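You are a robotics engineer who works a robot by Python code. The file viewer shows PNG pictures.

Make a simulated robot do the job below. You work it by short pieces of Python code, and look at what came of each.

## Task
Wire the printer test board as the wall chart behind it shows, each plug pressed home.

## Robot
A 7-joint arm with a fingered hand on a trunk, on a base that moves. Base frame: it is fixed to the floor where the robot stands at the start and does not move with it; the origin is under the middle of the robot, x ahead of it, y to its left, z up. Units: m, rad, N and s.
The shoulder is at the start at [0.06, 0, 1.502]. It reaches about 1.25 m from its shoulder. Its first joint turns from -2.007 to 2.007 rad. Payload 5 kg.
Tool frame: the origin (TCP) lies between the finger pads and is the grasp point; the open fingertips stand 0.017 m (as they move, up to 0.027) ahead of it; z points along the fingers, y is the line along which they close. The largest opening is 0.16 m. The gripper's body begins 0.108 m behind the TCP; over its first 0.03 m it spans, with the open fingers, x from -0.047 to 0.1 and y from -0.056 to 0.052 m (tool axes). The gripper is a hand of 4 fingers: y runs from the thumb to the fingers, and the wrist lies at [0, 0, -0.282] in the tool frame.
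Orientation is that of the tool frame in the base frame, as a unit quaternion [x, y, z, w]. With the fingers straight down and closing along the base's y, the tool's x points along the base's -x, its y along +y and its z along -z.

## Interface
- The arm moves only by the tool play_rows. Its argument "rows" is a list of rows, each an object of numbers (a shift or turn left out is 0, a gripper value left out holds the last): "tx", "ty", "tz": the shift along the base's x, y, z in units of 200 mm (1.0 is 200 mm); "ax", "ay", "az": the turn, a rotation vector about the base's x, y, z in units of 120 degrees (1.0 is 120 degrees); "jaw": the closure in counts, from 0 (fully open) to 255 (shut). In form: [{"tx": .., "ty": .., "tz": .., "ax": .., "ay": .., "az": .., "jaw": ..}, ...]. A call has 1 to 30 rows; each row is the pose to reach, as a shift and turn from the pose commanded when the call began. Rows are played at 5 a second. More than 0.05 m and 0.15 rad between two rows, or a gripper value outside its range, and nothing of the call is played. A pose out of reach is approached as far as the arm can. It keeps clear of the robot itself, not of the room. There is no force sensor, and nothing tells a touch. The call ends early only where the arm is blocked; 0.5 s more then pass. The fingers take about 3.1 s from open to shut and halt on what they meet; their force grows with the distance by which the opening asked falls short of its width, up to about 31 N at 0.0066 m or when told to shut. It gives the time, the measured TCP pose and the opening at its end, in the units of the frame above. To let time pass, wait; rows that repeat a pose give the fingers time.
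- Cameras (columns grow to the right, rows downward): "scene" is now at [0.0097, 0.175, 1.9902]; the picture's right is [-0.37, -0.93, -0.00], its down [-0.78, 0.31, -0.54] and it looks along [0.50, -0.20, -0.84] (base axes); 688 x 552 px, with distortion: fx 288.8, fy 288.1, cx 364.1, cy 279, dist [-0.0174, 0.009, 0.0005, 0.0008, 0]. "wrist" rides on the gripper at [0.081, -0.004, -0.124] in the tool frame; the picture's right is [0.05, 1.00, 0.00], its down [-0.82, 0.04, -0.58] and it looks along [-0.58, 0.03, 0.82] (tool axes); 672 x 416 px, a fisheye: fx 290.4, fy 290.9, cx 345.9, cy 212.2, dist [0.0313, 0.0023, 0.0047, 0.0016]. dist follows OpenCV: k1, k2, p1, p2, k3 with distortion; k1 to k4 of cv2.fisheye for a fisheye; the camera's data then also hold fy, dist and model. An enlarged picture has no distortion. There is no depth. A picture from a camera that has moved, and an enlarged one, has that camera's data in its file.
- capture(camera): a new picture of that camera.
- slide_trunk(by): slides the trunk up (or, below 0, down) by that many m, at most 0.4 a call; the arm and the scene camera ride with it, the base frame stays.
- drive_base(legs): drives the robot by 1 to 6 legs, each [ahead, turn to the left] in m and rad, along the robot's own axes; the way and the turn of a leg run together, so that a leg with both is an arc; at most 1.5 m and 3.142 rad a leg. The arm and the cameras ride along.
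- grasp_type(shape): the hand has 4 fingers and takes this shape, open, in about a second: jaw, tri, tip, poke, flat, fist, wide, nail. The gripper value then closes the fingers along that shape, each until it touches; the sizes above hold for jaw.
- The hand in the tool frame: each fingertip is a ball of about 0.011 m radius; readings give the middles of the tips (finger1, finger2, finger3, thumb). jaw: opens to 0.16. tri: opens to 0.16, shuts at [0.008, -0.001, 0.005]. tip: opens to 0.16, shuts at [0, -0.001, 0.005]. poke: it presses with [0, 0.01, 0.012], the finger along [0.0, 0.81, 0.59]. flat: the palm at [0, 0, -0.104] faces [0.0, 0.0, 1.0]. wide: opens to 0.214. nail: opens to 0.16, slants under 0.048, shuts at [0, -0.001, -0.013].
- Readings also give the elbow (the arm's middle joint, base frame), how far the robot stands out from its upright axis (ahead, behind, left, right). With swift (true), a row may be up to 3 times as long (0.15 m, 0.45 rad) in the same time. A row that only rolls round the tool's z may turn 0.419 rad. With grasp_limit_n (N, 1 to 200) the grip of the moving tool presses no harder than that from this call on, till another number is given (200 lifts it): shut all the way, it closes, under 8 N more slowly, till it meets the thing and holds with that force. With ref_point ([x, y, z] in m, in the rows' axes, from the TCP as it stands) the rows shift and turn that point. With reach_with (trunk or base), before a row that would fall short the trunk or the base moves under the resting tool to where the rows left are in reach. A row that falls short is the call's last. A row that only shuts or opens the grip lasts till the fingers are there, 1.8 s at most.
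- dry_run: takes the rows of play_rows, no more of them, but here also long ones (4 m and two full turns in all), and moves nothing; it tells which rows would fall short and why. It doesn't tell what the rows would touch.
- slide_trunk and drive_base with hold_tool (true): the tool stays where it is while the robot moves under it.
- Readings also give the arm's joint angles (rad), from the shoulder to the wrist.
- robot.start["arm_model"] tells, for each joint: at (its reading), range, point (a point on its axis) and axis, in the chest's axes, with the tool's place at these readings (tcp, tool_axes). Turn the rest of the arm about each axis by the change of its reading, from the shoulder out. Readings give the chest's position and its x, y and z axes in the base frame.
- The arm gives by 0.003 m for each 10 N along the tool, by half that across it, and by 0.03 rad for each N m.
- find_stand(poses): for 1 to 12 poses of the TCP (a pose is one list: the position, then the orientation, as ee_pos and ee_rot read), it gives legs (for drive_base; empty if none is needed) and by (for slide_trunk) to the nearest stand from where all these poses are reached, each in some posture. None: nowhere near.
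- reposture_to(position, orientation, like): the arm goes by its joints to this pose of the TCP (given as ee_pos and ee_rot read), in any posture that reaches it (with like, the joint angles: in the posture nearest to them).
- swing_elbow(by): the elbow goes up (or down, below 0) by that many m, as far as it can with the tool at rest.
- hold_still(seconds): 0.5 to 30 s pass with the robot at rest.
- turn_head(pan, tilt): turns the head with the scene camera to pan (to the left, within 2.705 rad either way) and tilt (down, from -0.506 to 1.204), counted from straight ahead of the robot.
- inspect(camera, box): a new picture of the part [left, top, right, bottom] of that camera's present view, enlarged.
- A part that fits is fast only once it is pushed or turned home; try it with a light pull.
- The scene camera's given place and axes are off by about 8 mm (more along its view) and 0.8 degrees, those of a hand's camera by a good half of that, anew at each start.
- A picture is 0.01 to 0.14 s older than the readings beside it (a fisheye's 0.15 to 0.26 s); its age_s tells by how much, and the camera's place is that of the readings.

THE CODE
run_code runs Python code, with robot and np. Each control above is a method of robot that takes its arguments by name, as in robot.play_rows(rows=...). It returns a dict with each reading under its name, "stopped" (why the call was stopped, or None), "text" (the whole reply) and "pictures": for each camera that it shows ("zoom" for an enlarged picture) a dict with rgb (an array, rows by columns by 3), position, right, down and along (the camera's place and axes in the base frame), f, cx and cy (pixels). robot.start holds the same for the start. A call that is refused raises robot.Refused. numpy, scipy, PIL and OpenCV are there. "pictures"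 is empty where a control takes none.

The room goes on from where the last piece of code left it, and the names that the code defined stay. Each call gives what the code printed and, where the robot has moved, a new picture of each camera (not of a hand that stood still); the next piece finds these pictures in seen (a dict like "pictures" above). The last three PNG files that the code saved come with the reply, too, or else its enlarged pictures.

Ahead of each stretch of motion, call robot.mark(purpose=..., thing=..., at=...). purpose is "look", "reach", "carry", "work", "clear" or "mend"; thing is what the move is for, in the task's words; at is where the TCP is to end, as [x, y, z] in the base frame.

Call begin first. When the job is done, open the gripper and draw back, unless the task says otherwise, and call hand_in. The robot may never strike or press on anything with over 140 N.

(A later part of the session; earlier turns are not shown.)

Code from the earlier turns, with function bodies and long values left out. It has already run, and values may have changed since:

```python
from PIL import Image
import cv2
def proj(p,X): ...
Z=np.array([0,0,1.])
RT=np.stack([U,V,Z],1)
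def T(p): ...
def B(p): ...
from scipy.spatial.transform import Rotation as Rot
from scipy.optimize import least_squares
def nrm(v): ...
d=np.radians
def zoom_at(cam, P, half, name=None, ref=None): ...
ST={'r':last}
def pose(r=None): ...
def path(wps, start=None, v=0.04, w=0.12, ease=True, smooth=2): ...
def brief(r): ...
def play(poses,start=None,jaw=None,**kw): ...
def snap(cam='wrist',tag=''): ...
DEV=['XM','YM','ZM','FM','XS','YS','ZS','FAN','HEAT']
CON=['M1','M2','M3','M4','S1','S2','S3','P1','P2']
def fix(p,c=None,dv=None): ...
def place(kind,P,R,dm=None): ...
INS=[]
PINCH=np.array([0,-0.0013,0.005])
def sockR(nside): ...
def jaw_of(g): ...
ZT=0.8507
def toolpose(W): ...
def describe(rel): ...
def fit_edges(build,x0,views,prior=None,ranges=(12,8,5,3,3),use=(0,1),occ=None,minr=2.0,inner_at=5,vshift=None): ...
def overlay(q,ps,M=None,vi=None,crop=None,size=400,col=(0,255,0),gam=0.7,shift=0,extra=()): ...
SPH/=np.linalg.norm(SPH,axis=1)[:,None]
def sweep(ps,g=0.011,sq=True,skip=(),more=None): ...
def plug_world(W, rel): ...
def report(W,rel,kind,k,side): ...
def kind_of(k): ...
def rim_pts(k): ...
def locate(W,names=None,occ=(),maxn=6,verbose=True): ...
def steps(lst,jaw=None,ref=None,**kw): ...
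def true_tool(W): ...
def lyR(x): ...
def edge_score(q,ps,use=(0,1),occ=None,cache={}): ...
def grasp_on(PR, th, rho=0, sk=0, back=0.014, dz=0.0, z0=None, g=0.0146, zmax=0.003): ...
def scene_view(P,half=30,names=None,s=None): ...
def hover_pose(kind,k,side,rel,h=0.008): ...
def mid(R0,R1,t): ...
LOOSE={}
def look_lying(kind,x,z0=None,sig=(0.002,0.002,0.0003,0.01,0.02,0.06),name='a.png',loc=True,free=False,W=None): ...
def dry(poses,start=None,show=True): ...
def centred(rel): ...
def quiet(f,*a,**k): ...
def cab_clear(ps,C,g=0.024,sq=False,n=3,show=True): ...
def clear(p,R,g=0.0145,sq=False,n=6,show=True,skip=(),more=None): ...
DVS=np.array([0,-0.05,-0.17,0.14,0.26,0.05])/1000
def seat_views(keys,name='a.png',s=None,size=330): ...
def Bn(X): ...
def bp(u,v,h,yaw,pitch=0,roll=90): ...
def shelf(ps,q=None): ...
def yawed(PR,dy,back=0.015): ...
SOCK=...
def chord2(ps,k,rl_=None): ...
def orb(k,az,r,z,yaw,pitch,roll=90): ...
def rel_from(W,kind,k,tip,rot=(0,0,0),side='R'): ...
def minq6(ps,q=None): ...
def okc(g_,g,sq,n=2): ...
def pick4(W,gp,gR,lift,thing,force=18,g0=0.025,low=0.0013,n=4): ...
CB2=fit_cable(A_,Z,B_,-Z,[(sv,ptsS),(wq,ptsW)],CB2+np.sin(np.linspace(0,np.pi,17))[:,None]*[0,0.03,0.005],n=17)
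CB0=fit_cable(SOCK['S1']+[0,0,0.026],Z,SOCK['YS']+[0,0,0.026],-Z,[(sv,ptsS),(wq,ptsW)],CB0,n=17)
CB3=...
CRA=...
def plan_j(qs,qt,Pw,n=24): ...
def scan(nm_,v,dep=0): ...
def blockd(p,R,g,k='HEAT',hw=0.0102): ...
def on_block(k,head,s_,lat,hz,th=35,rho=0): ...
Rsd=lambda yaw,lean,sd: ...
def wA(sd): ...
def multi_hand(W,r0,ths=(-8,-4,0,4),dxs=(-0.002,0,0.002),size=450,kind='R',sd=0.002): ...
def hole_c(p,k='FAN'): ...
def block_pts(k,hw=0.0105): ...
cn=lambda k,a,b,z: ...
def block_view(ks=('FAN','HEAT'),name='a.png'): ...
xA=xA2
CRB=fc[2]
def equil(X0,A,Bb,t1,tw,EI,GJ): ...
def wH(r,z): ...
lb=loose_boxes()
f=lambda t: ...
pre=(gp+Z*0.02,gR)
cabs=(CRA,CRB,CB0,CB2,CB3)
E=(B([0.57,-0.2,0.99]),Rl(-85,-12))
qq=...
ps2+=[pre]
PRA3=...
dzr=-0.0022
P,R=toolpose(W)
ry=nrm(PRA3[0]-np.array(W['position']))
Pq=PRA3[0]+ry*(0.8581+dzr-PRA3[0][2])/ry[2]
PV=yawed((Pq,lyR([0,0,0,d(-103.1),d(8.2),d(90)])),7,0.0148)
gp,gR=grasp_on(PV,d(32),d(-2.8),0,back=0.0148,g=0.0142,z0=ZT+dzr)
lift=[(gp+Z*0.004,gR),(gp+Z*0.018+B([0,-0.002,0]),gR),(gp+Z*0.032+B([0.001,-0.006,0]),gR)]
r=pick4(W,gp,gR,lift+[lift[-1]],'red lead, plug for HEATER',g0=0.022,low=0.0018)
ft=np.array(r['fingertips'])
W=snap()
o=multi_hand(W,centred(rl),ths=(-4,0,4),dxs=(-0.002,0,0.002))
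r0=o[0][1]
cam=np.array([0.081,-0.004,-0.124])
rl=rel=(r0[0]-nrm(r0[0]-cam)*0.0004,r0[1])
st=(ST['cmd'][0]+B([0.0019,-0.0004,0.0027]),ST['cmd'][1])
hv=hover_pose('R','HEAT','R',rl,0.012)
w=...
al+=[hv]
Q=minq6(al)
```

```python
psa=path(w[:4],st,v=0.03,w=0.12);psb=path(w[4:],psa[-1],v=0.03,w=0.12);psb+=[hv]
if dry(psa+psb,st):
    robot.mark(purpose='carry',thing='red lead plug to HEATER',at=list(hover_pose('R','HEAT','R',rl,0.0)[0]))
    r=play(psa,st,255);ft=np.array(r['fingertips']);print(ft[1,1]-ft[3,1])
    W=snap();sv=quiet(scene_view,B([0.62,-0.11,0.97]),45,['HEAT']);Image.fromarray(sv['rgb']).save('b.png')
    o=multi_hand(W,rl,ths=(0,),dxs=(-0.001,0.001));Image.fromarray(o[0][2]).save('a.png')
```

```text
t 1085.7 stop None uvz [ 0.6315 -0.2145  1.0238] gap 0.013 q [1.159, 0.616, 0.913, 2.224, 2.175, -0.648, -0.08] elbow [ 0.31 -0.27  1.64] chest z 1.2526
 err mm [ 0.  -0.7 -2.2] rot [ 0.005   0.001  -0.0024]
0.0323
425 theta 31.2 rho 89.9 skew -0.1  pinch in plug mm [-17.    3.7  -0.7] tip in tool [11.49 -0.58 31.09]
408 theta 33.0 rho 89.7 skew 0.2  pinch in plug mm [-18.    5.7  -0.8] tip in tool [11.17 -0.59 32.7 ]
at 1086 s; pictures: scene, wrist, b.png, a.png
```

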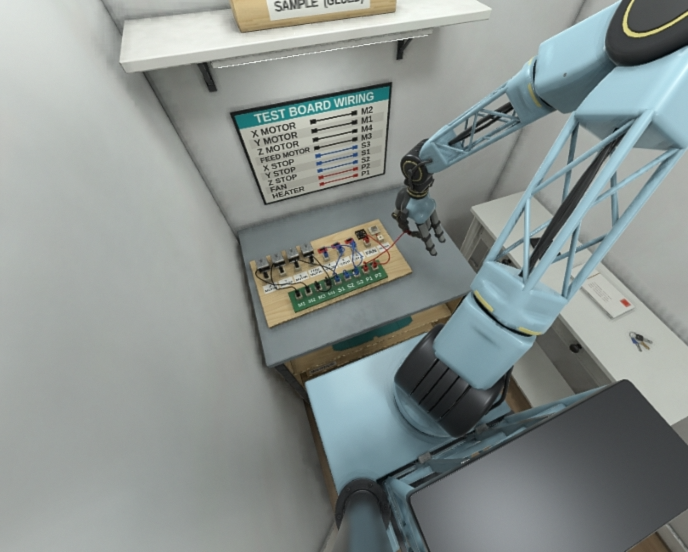

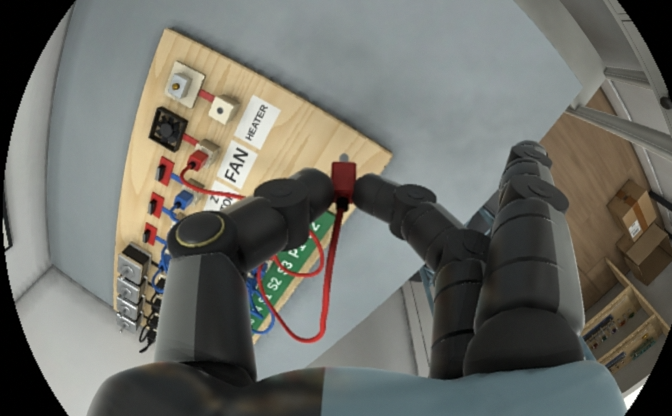

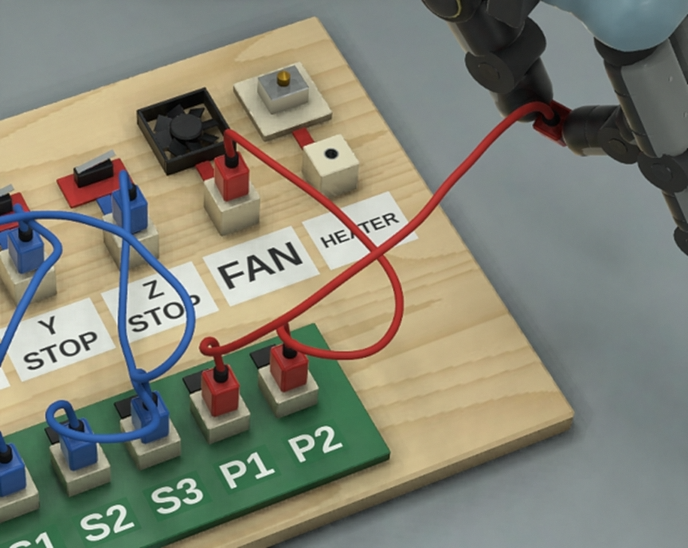

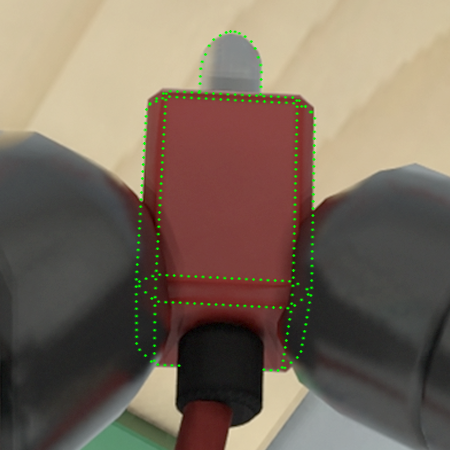

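```python
r=play(psb,psa[-1],255);ft=np.array(r['fingertips']);print(ft,ft[1,1]-ft[3,1])
W=snap();sv=quiet(scene_view,B([0.69,-0.11,0.95]),42,['HEAT']);Image.fromarray(sv['rgb']).save('b.png')
o=multi_hand(W,rl,ths=(-2,2),dxs=(-0.001,0.001));rel=o[0][1]
locate(W,['HEAT']);P,R=true_tool(W);Pp,Rp=plug_world(W,rel);report(W,rel,'R','HEAT','R')
s_=scene_view(Pp,9,['HEAT']);wq=fix(zoom_at('wrist',Pp,56,None,W),None,W['dv'])
ry=nrm(Pp-np.array(wq['position']));occ=[P+R@ft[3]+SPH*0.012,P+R@ft[1]+SPH*0.011];ims=[]
for dl in(-3,-2,-1,0,1,2):
    Pq=Pp+ry*dl/1000;print(dl,np.round((T(Pq+Rp[:,0]*0.0098)-SOCK['HEAT'])*1000,2),[round(edge_score(q,place('R',Pq,Rp),(0,),occ)) for q in(s_,wq)],np.round(Rp.T@(P+R@PINCH-Pq)*1000,1))
    if dl in(-2,-1,0): ims.append(overlay(s_,place('R',Pq,Rp),size=460))
Image.fromarray(np.hstack(ims)).save('a.png');im=(255*(W['z']['rgb']/255.)**0.7).astype(np.uint8);qz=fix(W['z'],None,W['dv'])
for pt in np.r_[proj(qz,rim_pts('HEAT')[0]),proj(qz,block_pts('HEAT',0.0107))]: cv2.circle(im,tuple((pt*16).astype(int).tolist()),16,(0,0,255),-1,cv2.LINE_AA,4)
Image.fromarray(np.hstack([im,cv2.resize(o[0][2],(672,672))])).save('c.png')
```

```text
t 1088.9 stop None uvz [ 0.7591 -0.1697  0.9295] gap 0.0123 q [0.773, 1.239, 0.942, 1.452, 2.264, -1.531, -1.21] elbow [ 0.52 -0.31  1.39] chest z 1.2526
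 err mm [ 0.9 -1.8 -1.2] rot [-0.0026 -0.0033 -0.0028]
[[ 0.0293  0.1013  0.0037]
 [ 0.0007  0.0151  0.0059]
 [-0.03    0.1047  0.0022]
 [ 0.0006 -0.0176  0.0037]] 0.0327
447 theta 31.3 rho 89.3 skew -0.4  pinch in plug mm [-17.8   4.2  -0.3] tip in tool [11.52 -0.9  32.01]
446 theta 31.3 rho 89.3 skew -0.4  pinch in plug mm [-17.8   4.2  -0.3] tip in tool [11.51 -0.9  32.04]
439 theta 31.8 rho 89.6 skew -0.2  pinch in plug mm [-18.3   5.2  -0.3] tip in tool [11.22 -0.88 32.94]
408 theta 35.0 rho 89.8 skew -0.1  pinch in plug mm [-18.3   6.   -0.4] tip in tool [12.06 -0.9  32.68]
cam  HEAT:22/0.08 dv [-1.6   0.92 -0.23 -0.78 -1.15 -0.33] sd [0.35 0.42 0.94]
tip - socket mm [-0.43 -2.55 12.56] front [-0.49 -2.57 22.36] rot err deg [ 0.1  -0.31 -1.85]
scene [] [0. 0. 0. 0. 0. 0.]
-3 [ 2.09 -2.49 14.18] [91, 445] [-16.2   1.6  -0.2]
-2 [ 1.25 -2.51 13.64] [110, 479] [-16.7   2.5  -0.2]
-1 [ 0.41 -2.53 13.1 ] [160, 495] [-17.2   3.3  -0.2]
0 [-0.43 -2.55 12.56] [145, 501] [-17.8   4.2  -0.3]
1 [-1.28 -2.57 12.03] [127, 494] [-18.3   5.   -0.3]
2 [-2.12 -2.59 11.49] [130, 493] [-18.8   5.9  -0.3]
at 1089 s; pictures: scene, wrist, b.png, a.png, c.png
```

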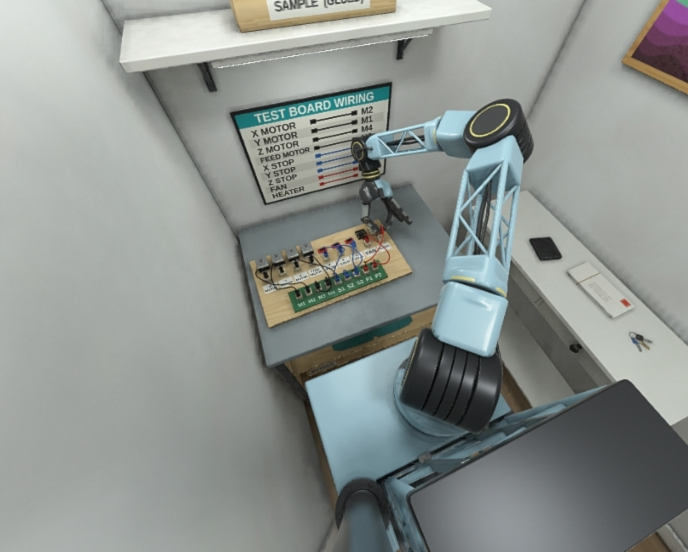

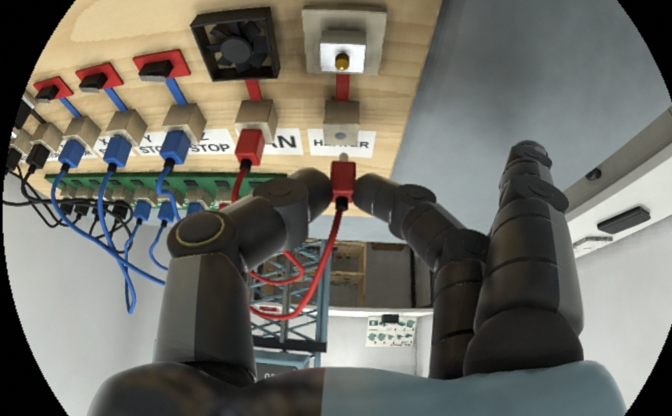

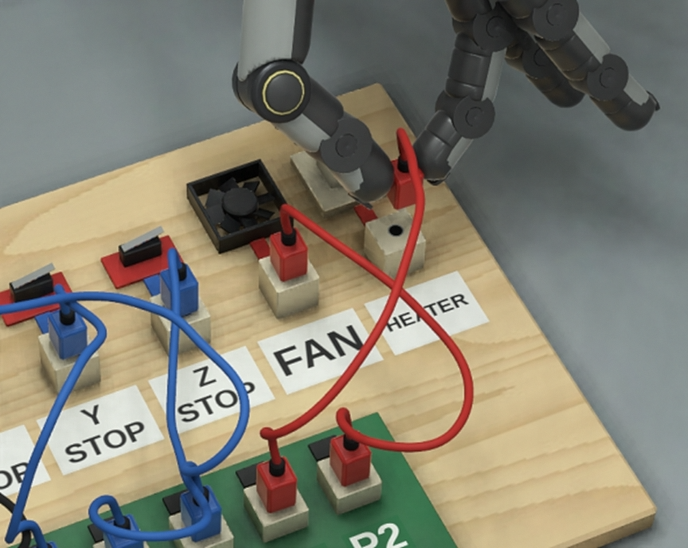

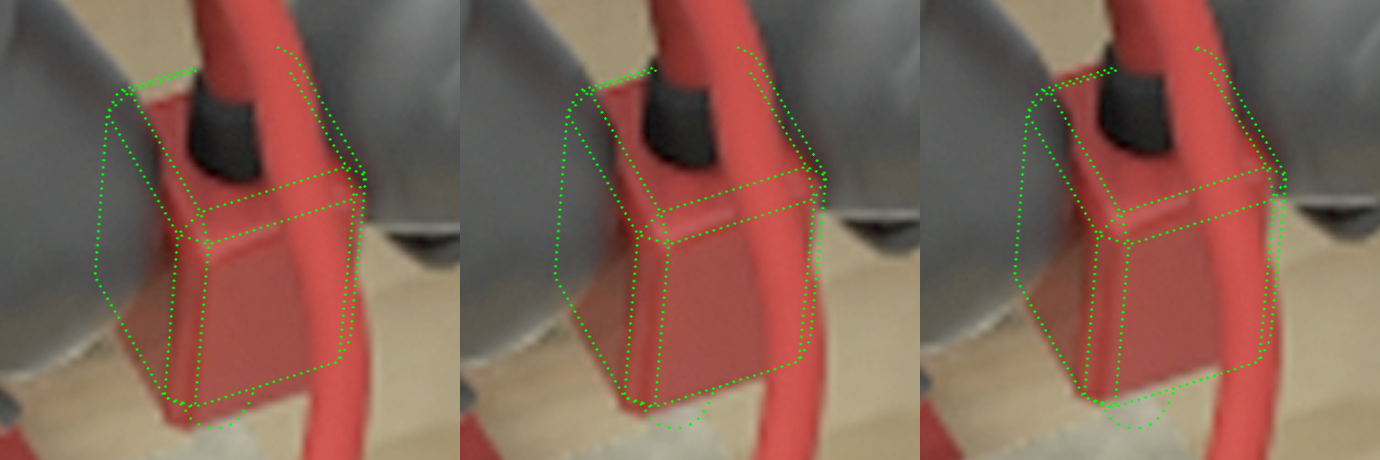

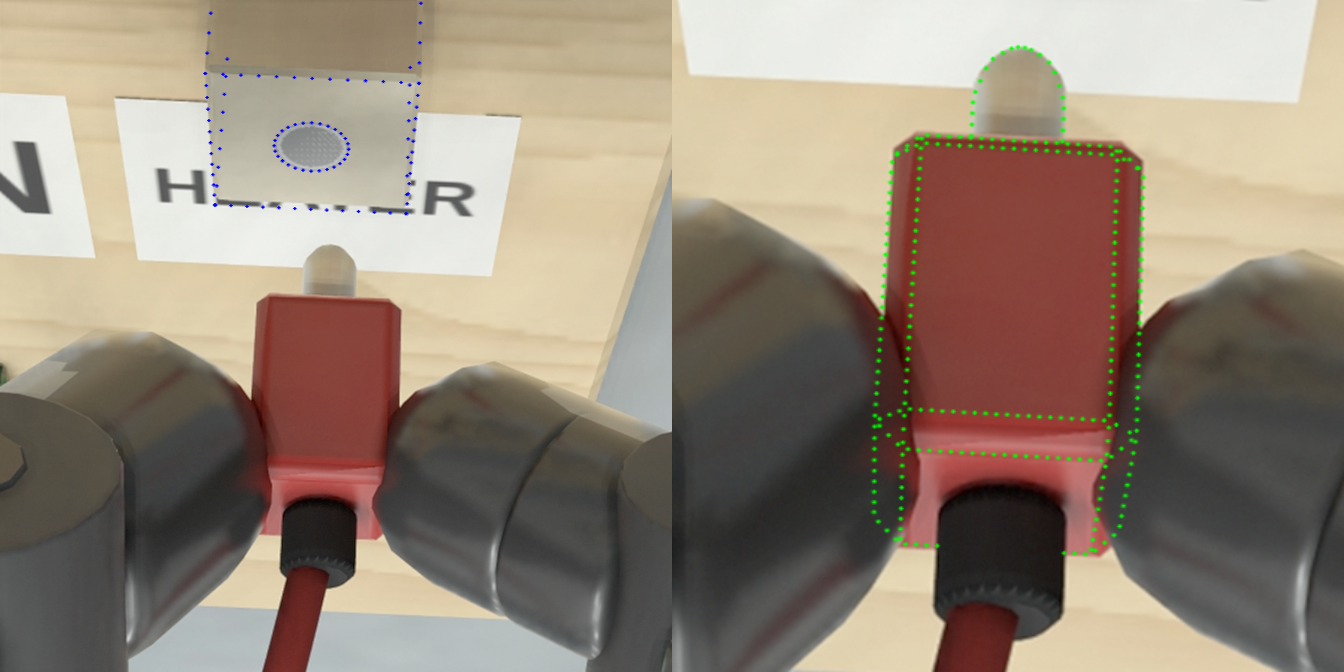

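```python
s0=zoom_at('scene',Pp,9,None,fix(snap('scene')));q=fix(s0);c=proj(q,B(SOCK['HEAT']))
g=s0['rgb'].astype(float).mean(2);n_,lab,st_,ce=cv2.connectedComponentsWithStats((g<60).astype(np.uint8));i=min(range(1,n_),key=lambda i:np.linalg.norm(ce[i]-c));print(c,ce[i],st_[i])
def f(dv): return np.r_[(proj(fix(s0,None,dv),B(SOCK['HEAT']))-ce[i])/0.2,dv[:3]/0.0006,dv[3:]/0.001]
dvs=least_squares(f,np.zeros(6),x_scale=0.001).x;print(dvs*1000);s_=fix(s0,None,dvs);ims=[]
for dl in(-2.5,-2,-1.5,-1,-0.5,0,0.5):
    Pq=Pp+ry*dl/1000;print(dl,np.round((T(Pq+Rp[:,0]*0.0098)-SOCK['HEAT'])*1000,2),round(edge_score(s_,place('R',Pq,Rp),(0,),occ)))
    if dl in(-1.5,-0.5,0.5): ims.append(overlay(s_,place('R',Pq,Rp),size=460))
Image.fromarray(np.hstack(ims)).save('a.png');im=s0['rgb'].copy()
for pt in np.r_[proj(s_,rim_pts('HEAT')[0])[::3],proj(s_,block_pts('HEAT',0.0107))]: cv2.circle(im,tuple((pt*16).astype(int).tolist()),8,(0,0,255),-1,cv2.LINE_AA,4)
x0,y0=int(c[0])-110,int(c[1])-140;Image.fromarray(im[y0:y0+240,x0:x0+220]).resize((660,720),Image.BICUBIC).save('b.png')
```

```text
[335.0424 335.0058] [334.5479 335.9681] [323 327  25  19 376]
[ 0.028  -0.0531 -0.0096  0.1699  0.0884  0.0022]
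-2.5 [ 1.67 -2.5  13.91] 102
-2 [ 1.25 -2.51 13.64] 112
-1.5 [ 0.83 -2.52 13.37] 147
-1 [ 0.41 -2.53 13.1 ] 167
-0.5 [-0.01 -2.54 12.83] 165
0 [-0.43 -2.55 12.56] 144
0.5 [-0.85 -2.56 12.3 ] 133
at 1089 s; pictures: a.png, b.png
```

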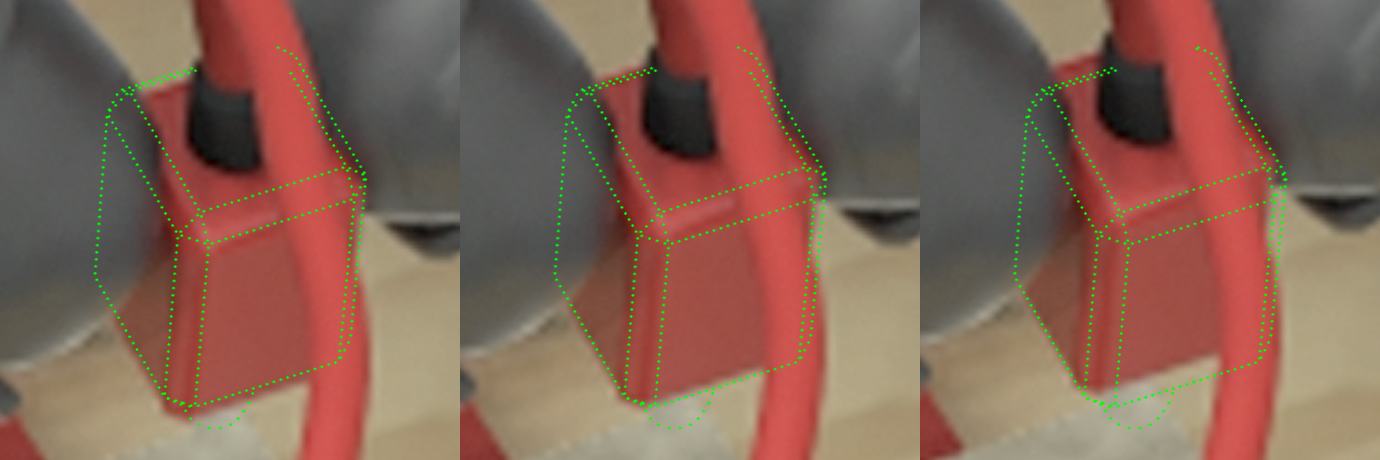

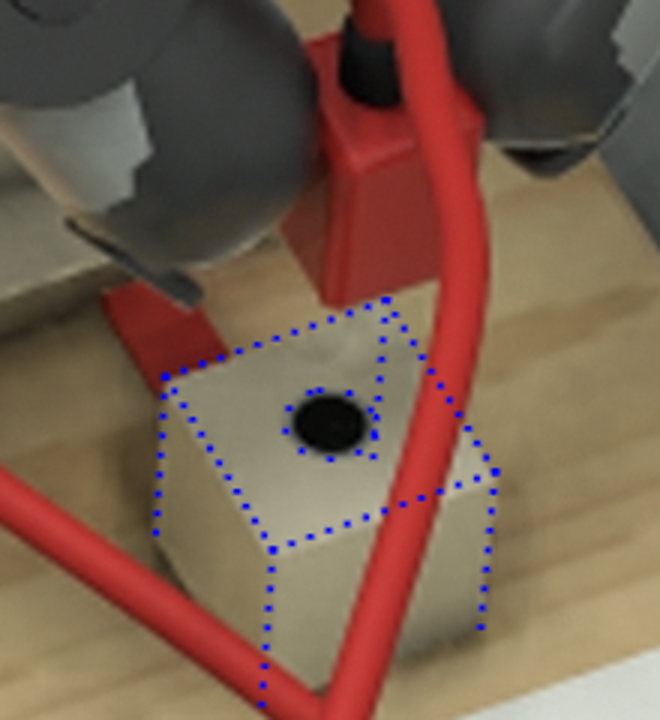

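```python
rel=rel_from(W,'R','HEAT',(0.2,-2.5,13.0),(0.1,-0.2,0))
robot.mark(purpose='work',thing='red plug into HEATER',at=list(hover_pose('R','HEAT','R',rel,-0.0098)[0]))
e,er,tip=report(W,rel,'R','HEAT','R');P,R=true_tool(W);a,b,h=-e[0],-e[1],e[2]
L=[(a*0.75,b*0.75,0.008-h),(a,b,0.004-h),(a,b,0.0015-h),(a,b,-0.001-h),(a,b,-0.0034-h),(a,b,-0.0048-h)]
r=steps(L);print(r['fingertips'])
W=snap();P,R=toolpose(W);wz=zoom_at('wrist',B(SOCK['HEAT'])+Z*0.008,30,None,W)
o=multi_hand(W,rel,ths=(-2,2),dxs=(0,),sd=0.0005)
s0=zoom_at('scene',B(SOCK['HEAT'])+Z*0.01,9,None,fix(snap('scene')));s_=fix(s0,None,dvs);ims=[]
for hh in(0.006,): ims.append(overlay(s_,place('R',B(SOCK['HEAT'])+Z*hh,sockR('R')),size=672))
Image.fromarray(np.hstack([(255*(wz['rgb']/255.)**0.7).astype(np.uint8)]+ims)).save('a.png')
```

```text
theta 31.2 rho 88.7 skew -0.3  pinch in plug mm [-17.3   3.5  -0.1] tip in tool [11.84 -0.94 31.31]
tip - socket mm [ 0.2 -2.5 13. ] front [ 0.17 -2.52 22.8 ] rot err deg [ 0.1 -0.2 -0. ]
t 1090.5 stop None uvz [ 0.7585 -0.1663  0.9127] gap 0.0137 q [0.764, 1.258, 0.934, 1.452, 2.251, -1.511, -1.201] elbow [ 0.53 -0.31  1.38] chest z 1.2527
[[0.0303, 0.106, -0.0001], [-0.0002, 0.0144, 0.004], [-0.03, 0.1047, 0.0022], [-0.0009, -0.0159, 0.0038]]
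371 theta 31.5 rho 86.5 skew -3.1  pinch in plug mm [-16.8   4.5  -0.3] tip in tool [10.87  0.61 31.26]
370 theta 31.9 rho 86.5 skew -3.1  pinch in plug mm [-17.1   4.9  -0.3] tip in tool [10.76  0.62 31.67]
at 1090 s; pictures: scene, wrist, a.png
```

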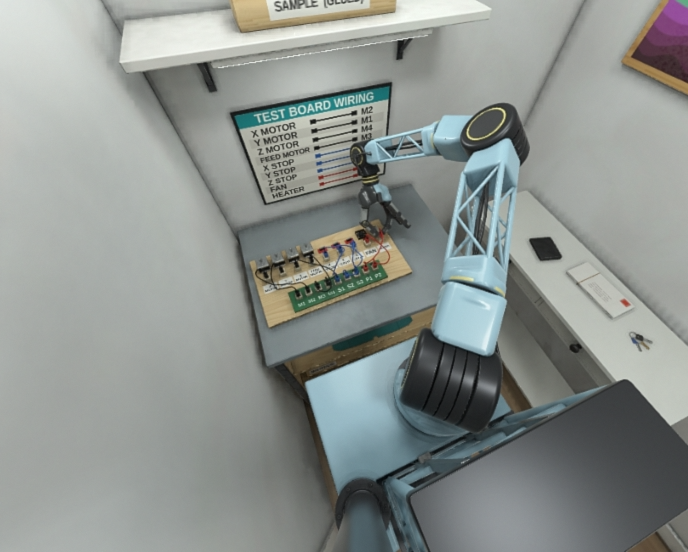

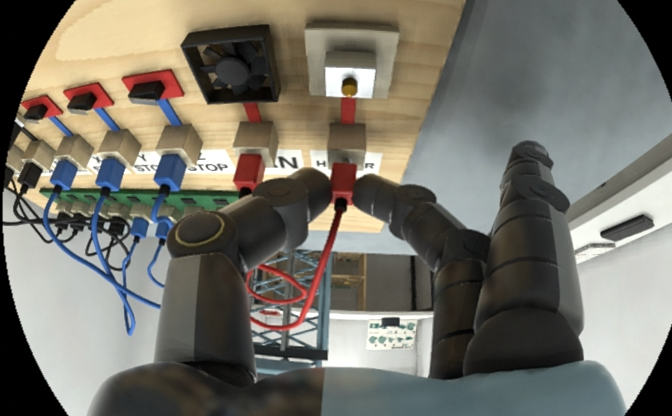

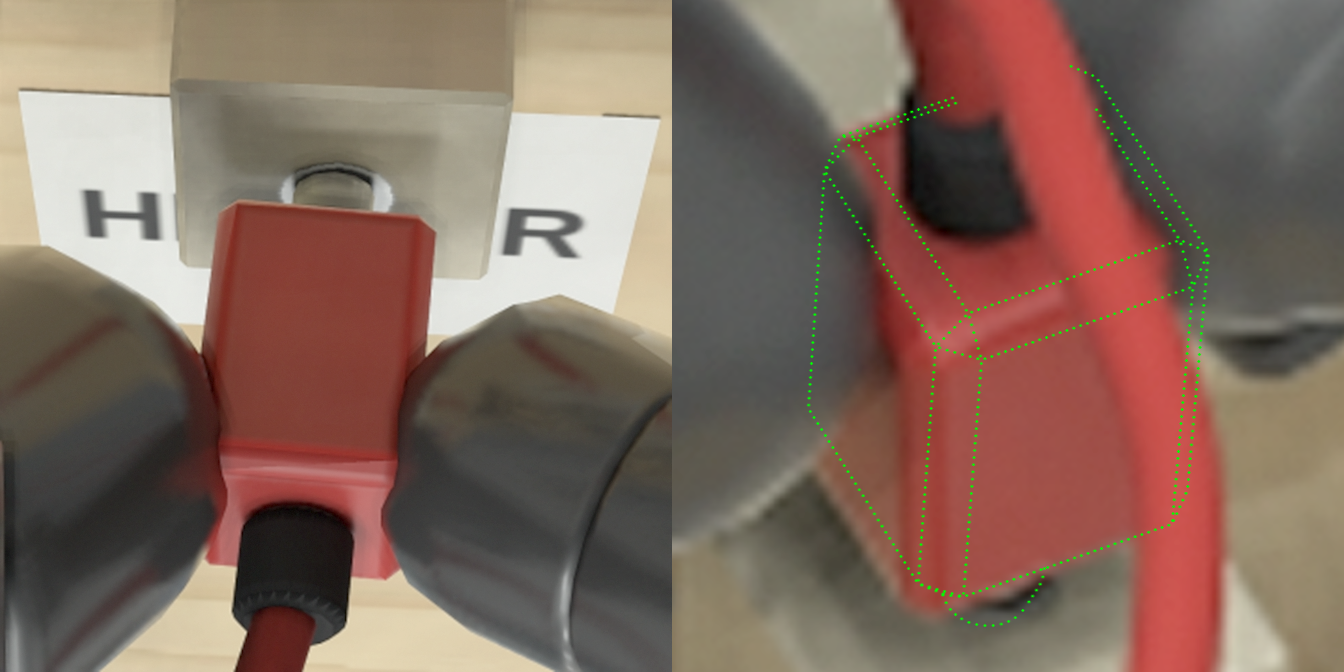

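```python
rem=0.005;ov=0.0075;vv=-0.0007
L=[(0,vv*0.7,-0.0006,255),(-0.0003,vv,-rem*0.45,255),(-0.0007,vv,-rem*0.95,255),(-0.0011,vv,-rem-ov*0.6,255),(-0.0013,vv,-rem-ov,255),(-0.0013,vv,-rem-ov,255),(-0.0008,vv,-rem-ov*0.5,255),(-0.0003,vv,-rem-0.0002,255),(-0.0003,vv,-rem-0.0002,255)]
robot.mark(purpose='work',thing='HEATER plug, press home',at=list(pose()[0]-Z*rem))
r=steps(L,grasp_limit_n=27);print(r['fingertips'])
W=snap();wz=zoom_at('wrist',B(SOCK['HEAT'])+Z*0.008,26,None,W)
s0=zoom_at('scene',B(SOCK['HEAT'])+Z*0.01,9,None,fix(snap('scene')));s_=fix(s0,None,dvs)
Image.fromarray(np.hstack([(255*(wz['rgb']/255.)**0.7).astype(np.uint8),overlay(s_,place('R',B(SOCK['HEAT']),sockR('R'))[:1],size=672)])).save('a.png');seat_views(['FAN','HEAT','P2','P1'],'b.png')
```

```text
t 1092.4 stop None uvz [ 0.7556 -0.1664  0.907 ] gap 0.0142 q [0.766, 1.264, 0.93, 1.454, 2.246, -1.504, -1.199] elbow [ 0.53 -0.31  1.38] chest z 1.2523
[[0.0299, 0.1069, -0.0012], [0.0003, 0.0153, 0.0038], [-0.0302, 0.1018, 0.0014], [-0.0003, -0.016, 0.0026]]
at 1092 s; pictures: scene, wrist, a.png, b.png
```

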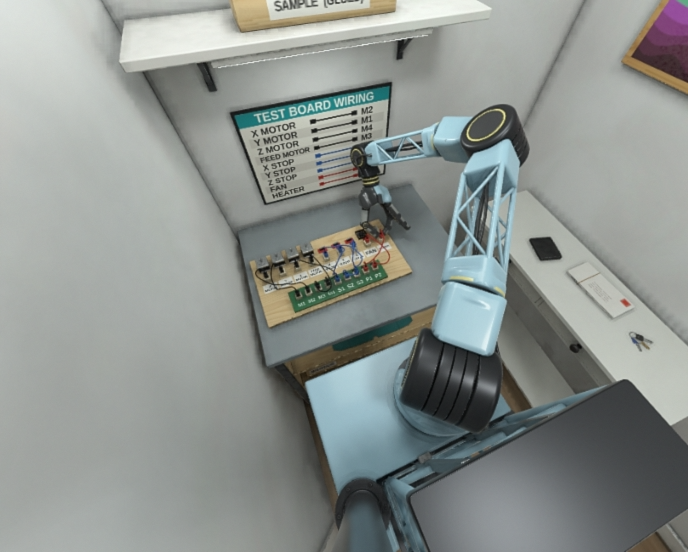

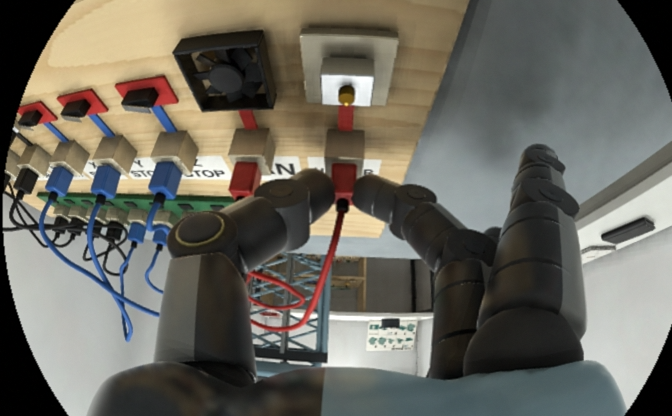

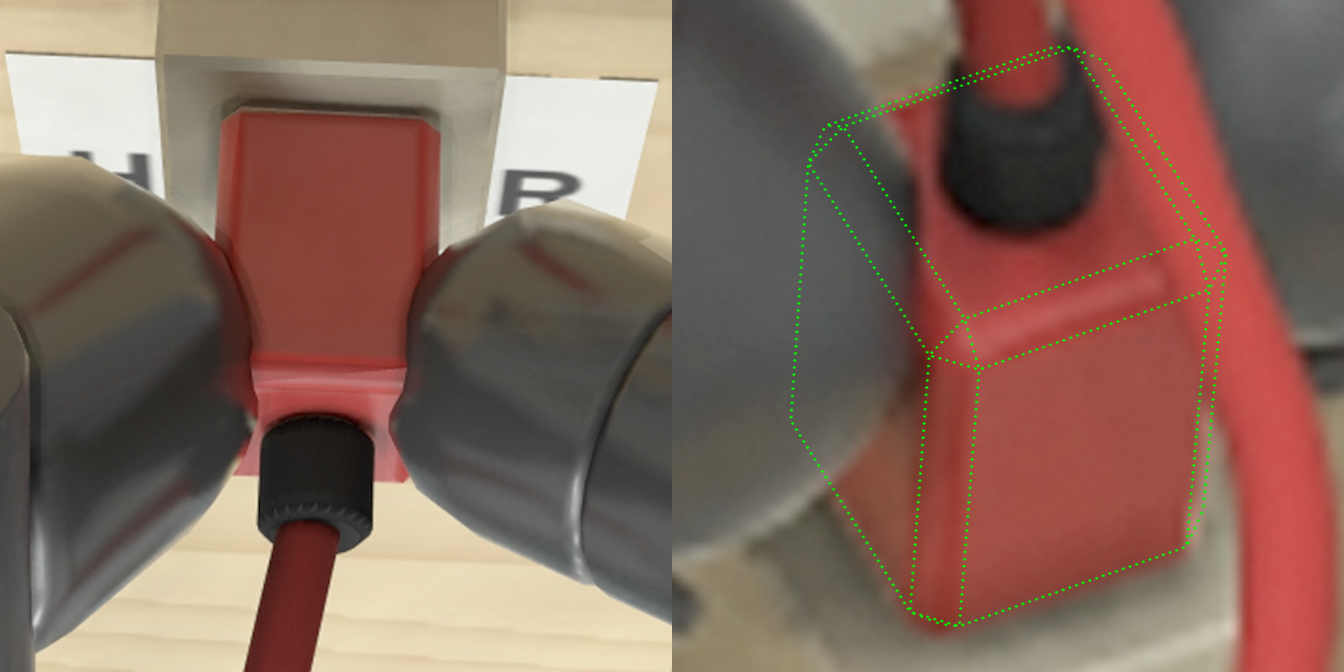

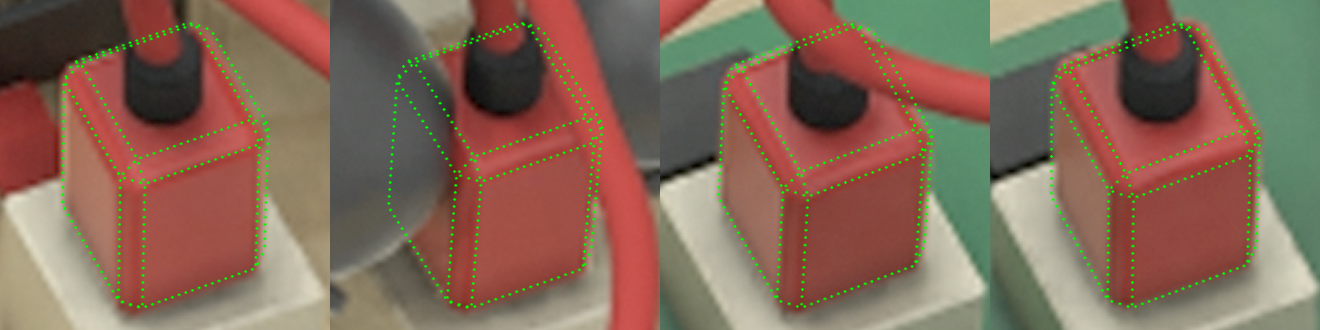

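```python
INS.append('HEAT')
s=snap('scene');q=fix(s)
def seat_sheet(keys,name,size=270):
    ims=[]
    for k in keys:
        p=fix(zoom_at('scene',B(SOCK[k])+Z*0.008,9,None,q),None,DVS);im=overlay(p,place(kind_of(k),B(SOCK[k]),sockR('R'))[:1],size=size).copy();cv2.putText(im,k,(5,20),0,0.7,(255,255,0),2);ims.append(im)
    while len(ims)%5: ims.append(np.zeros_like(ims[0]))
    Image.fromarray(np.vstack([np.hstack(ims[i:i+5]) for i in range(0,len(ims),5)])).save(name)
seat_sheet(DEV,'a.png');seat_sheet(CON,'b.png')
ims=[]
for k in DEV[:8]:
    z_=zoom_at('wrist',B(SOCK[k])+Z*0.006,16,None,W);im=cv2.resize((255*(z_['rgb']/255.)**0.6).astype(np.uint8),(340,340),interpolation=cv2.INTER_AREA);cv2.putText(im,k,(5,20),0,0.7,(255,255,0),2);ims.append(im)
Image.fromarray(np.vstack([np.hstack(ims[:4]),np.hstack(ims[4:])])).save('c.png')
```

```text
at 1092 s; pictures: a.png, b.png, c.png
```

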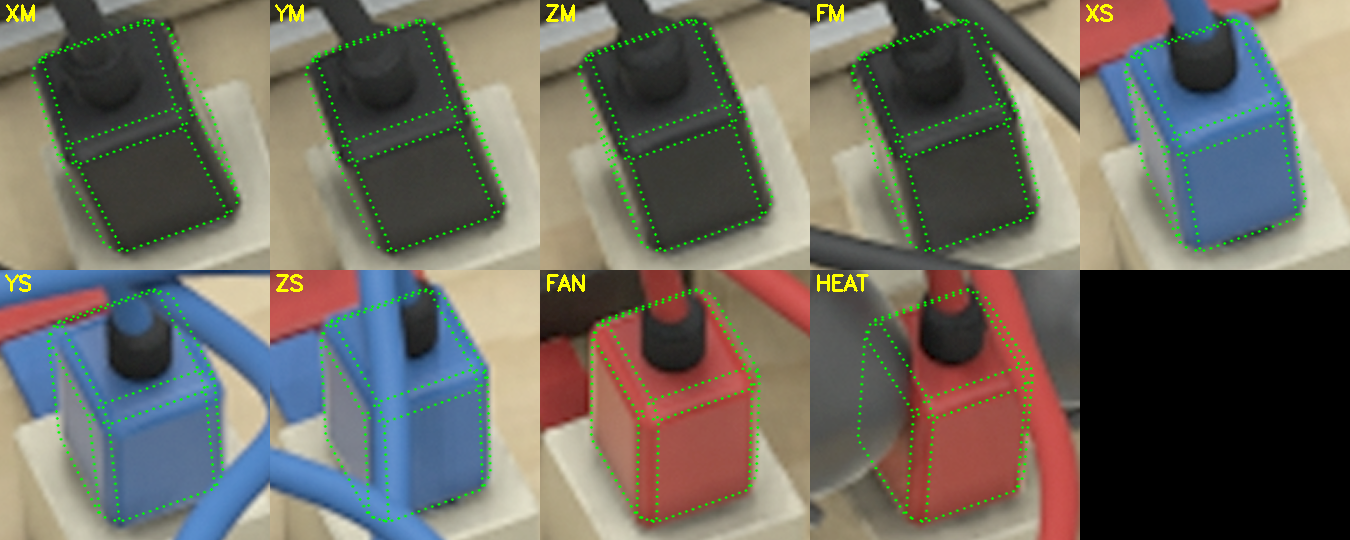

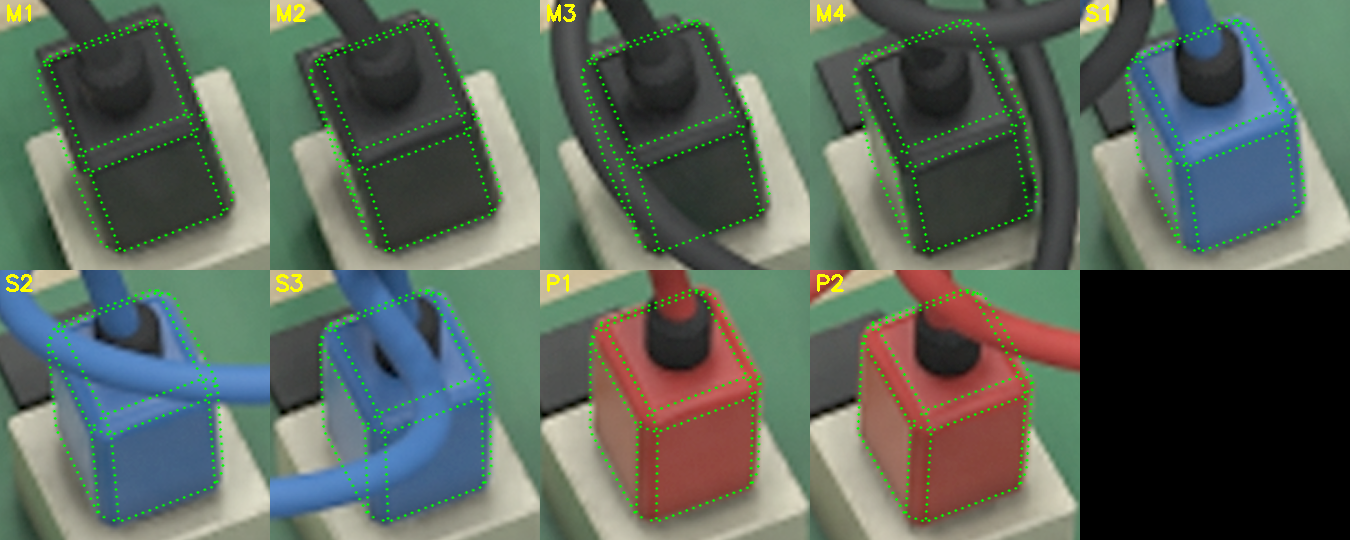

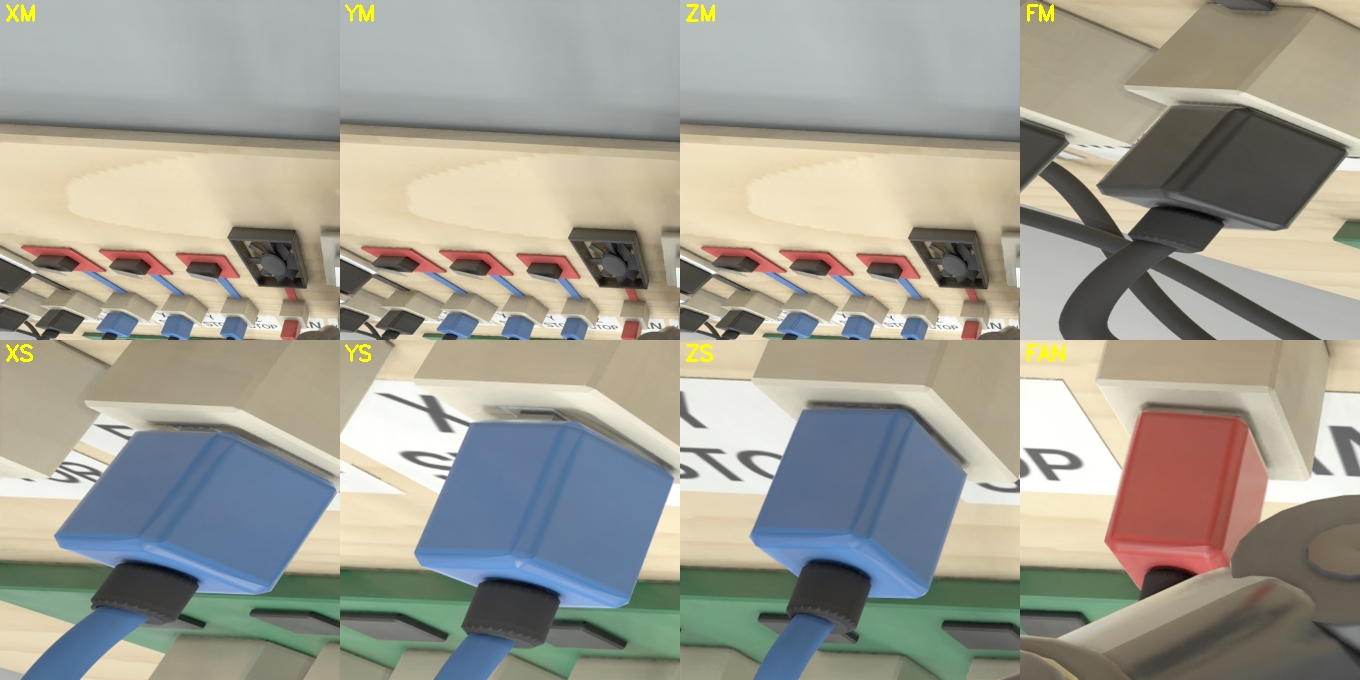

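```python
P,R=toolpose(W);ZZ={};ims=[]
for k in('FM','XS','YS','ZS'):
    z_=zoom_at('wrist',B(SOCK[k])+Z*0.002,16,None,W);ZZ[k]=z_;im=(255*(z_['rgb']/255.)**0.6).astype(np.uint8)
    for pt in proj(fix(z_),block_pts(k,0.0107)): cv2.circle(im,tuple((pt*16).astype(int).tolist()),20,(255,0,0),-1,cv2.LINE_AA,4)
    ims.append(im)
Image.fromarray(np.hstack(ims[1:3])).save('a.png');Image.fromarray(np.hstack([ims[0],ims[3]])).save('b.png');print(ZZ['XS']['rgb'].shape,T(np.array(W['position'])))
```

```text
(672, 672, 3) [ 0.8899 -0.1617  0.9709]
at 1092 s; pictures: a.png, b.png
```

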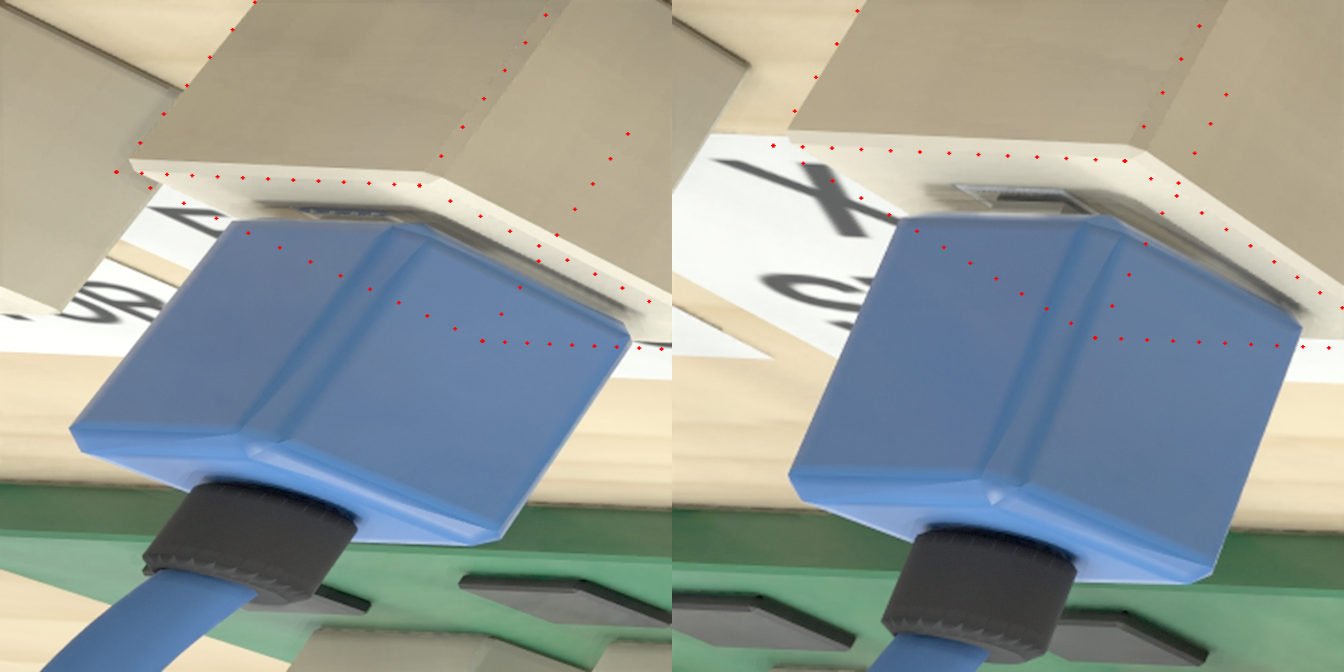

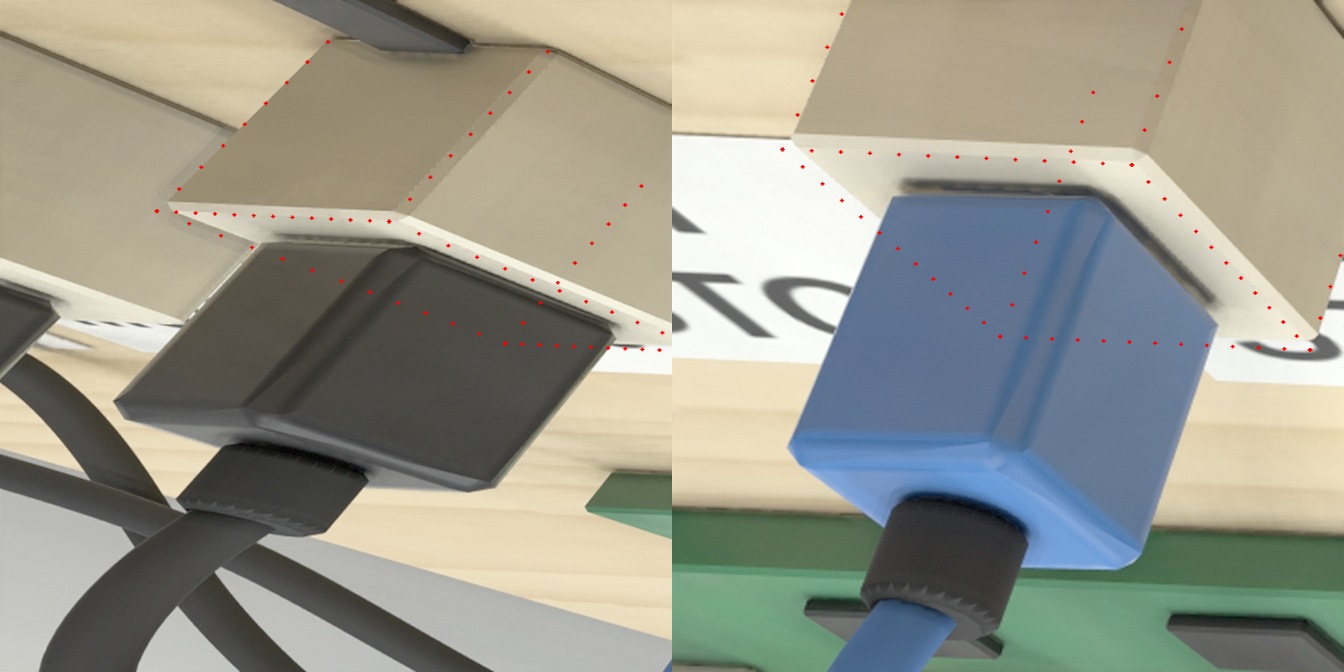

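```python
hw=0.0103
obs=[('XS',cn('XS',1,1,0),(138,171)),('XS',cn('XS',1,-1,0),(430,184)),('YS',cn('YS',1,1,0),(123,143)),('YS',cn('YS',1,-1,0),(465,161)),('ZS',cn('ZS',1,1,0),(125,146)),('ZS',cn('ZS',1,-1,0),(464,162)),('ZS',cn('ZS',-1,-1,0),(640,343)),('FM',cn('FM',1,1,0),(173,211)),('FM',cn('FM',1,-1,0),(401,221))]
so=least_squares(lambda dv:np.r_[np.ravel([(proj(fix(ZZ[k],None,dv),X)-uv)/3 for k,X,uv in obs]),dv[:3]/0.002,dv[3:]/0.003],np.zeros(6),x_scale=0.001);W['dv']=so.x;print(np.round(so.fun*3),so.x*1000)
ims=[];SF={}
for k in('FM','XS','YS','ZS','FAN'):
    v_=fix(zoom_at('scene',B(SOCK[k])+Z*0.008,9,None,q),None,DVS);w_=fix(zoom_at('wrist',B(SOCK[k])+Z*0.008,18,None,W),None,W['dv'])
    kd=kind_of(k);best=[]
    for h in(0,0.0008,0.0016):
        for tv in(0,-4):
            PR0=(B(SOCK[k])+Z*h,Rot.from_rotvec(B([0,d(tv),0])).as_matrix()@sockR('R'));bld=lambda x:(PR0[0]+x[:3],Rot.from_rotvec(x[3:]).as_matrix()@PR0[1])
            x,sd,M,rms=fit_edges(lambda x:place(kd,*bld(x)),np.zeros(6),[v_,w_],prior=lambda x:np.r_[x[:3]/[0.0004,0.0004,0.001],x[3:]/0.05],ranges=(10,7,5,4,3),use=(0,))
            PR=bld(x);best.append((sum(edge_score(a,place(kd,*PR),(0,),[]) for a in(v_,w_)),PR))
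    best.sort(key=lambda a:-a[0]);PR=best[0][1];SF[k]=PR
    for sc,PR_ in best[:2]: print(k,round(sc),np.round((T(PR_[0])-SOCK[k])*1000,2),np.round(np.degrees(T(Rot.from_matrix(PR_[1]@sockR('R').T).as_rotvec())),1))
    if k in('XS','YS','ZS'): ims.append(overlay(w_,place(kd,*PR)[:1],size=450))
Image.fromarray(np.hstack(ims)).save('a.png')
```

```text
[ 0.  0. -1.  0.  1.  1. -4. -2.  5.  2.  1.  0. -3. -2.  3. -0. -2. -0. -1.  1.  0.  0. -1.  0.] [-0.4588  0.3611  0.0567  0.0586 -0.5321  0.1442]
FM 599 [ 0.22 -0.04 -0.08] [-1.  -0.7 -0.5]
FM 599 [ 0.22 -0.04 -0.07] [-1.  -0.7 -0.5]
XS 1428 [ 0.49 -0.35  1.13] [ 1.4  1.  -3.9]
XS 1423 [ 0.53 -0.42  1.16] [ 1.4  1.1 -3.5]
YS 1686 [ 1.22 -1.65  1.68] [ 2.1 -4.1  1.2]
YS 1518 [ 1.02 -1.41  1.46] [ 0.7 -5.2  2.5]
ZS 1673 [ 2.15 -1.21  1.36] [1.3 1.7 0.3]
ZS 1672 [ 2.15 -1.21  1.36] [1.3 1.8 0.3]
FAN 1235 [0.33 0.09 0.95] [-1.5 -0.  -0.5]
FAN 1226 [-0.49  0.42  0.27] [-1.7 -1.1 -0.5]
at 1092 s; pictures: a.png
```

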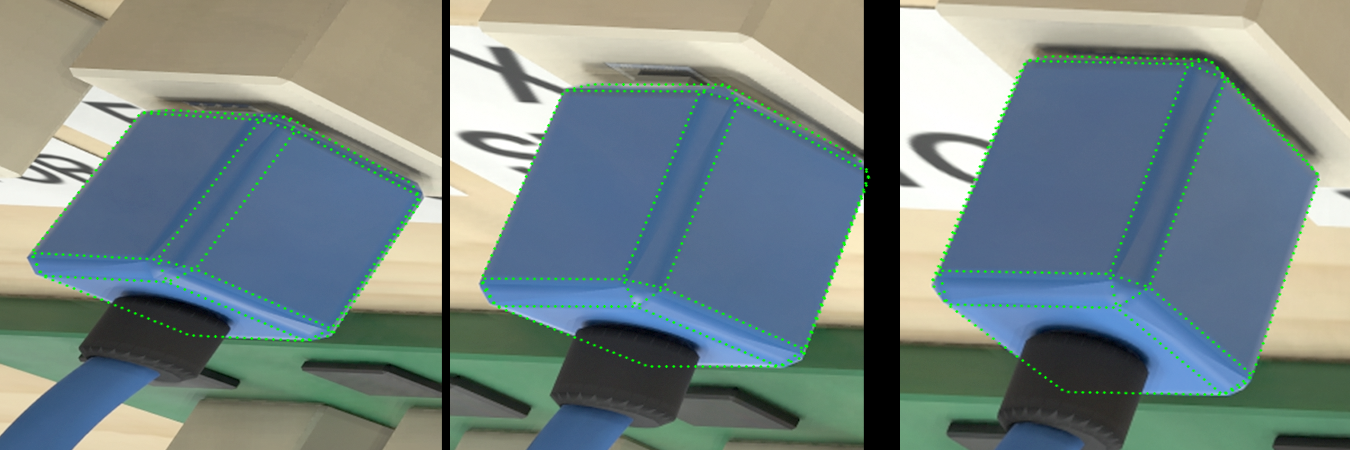

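```python
def gap_px(k,W,half=26):
    z_=zoom_at('wrist',B(SOCK[k])+Z*0.004,half,None,W);return (255*(z_['rgb']/255.)**0.7).astype(np.uint8)
g0=gap_px('HEAT',W)
robot.mark(purpose='work',thing='HEATER plug, press home',at=list(pose()[0]))
r=steps([(-0.0003,0,-0.003,255),(-0.0007,0,-0.0062,255),(-0.0008,0,-0.007,255),(-0.0004,0,-0.0045,255),(-0.0001,0,-0.003,255),(0,0,-0.0025,jaw_of(0.020)),(0,0,-0.002,jaw_of(0.020))]);print(r['fingertips'])
W=snap();g1=gap_px('HEAT',W);Image.fromarray(np.hstack([g0[40:400,100:580],g1[40:400,100:580]])).resize((1440,540),Image.BICUBIC).save('a.png');seat_views(['FAN','HEAT'],'b.png',size=500)
```

```text
t 1094.7 stop None uvz [ 0.7583 -0.1671  0.9055] gap 0.02 q [0.761, 1.272, 0.927, 1.44, 2.248, -1.515, -1.208] elbow [ 0.53 -0.31  1.37] chest z 1.2526
[[0.0297, 0.1115, -0.0039], [0.0001, 0.0186, 0.0054], [-0.03, 0.1067, -0.0007], [-0.0001, -0.0202, 0.0033]]
at 1095 s; pictures: scene, wrist, a.png, b.png
```

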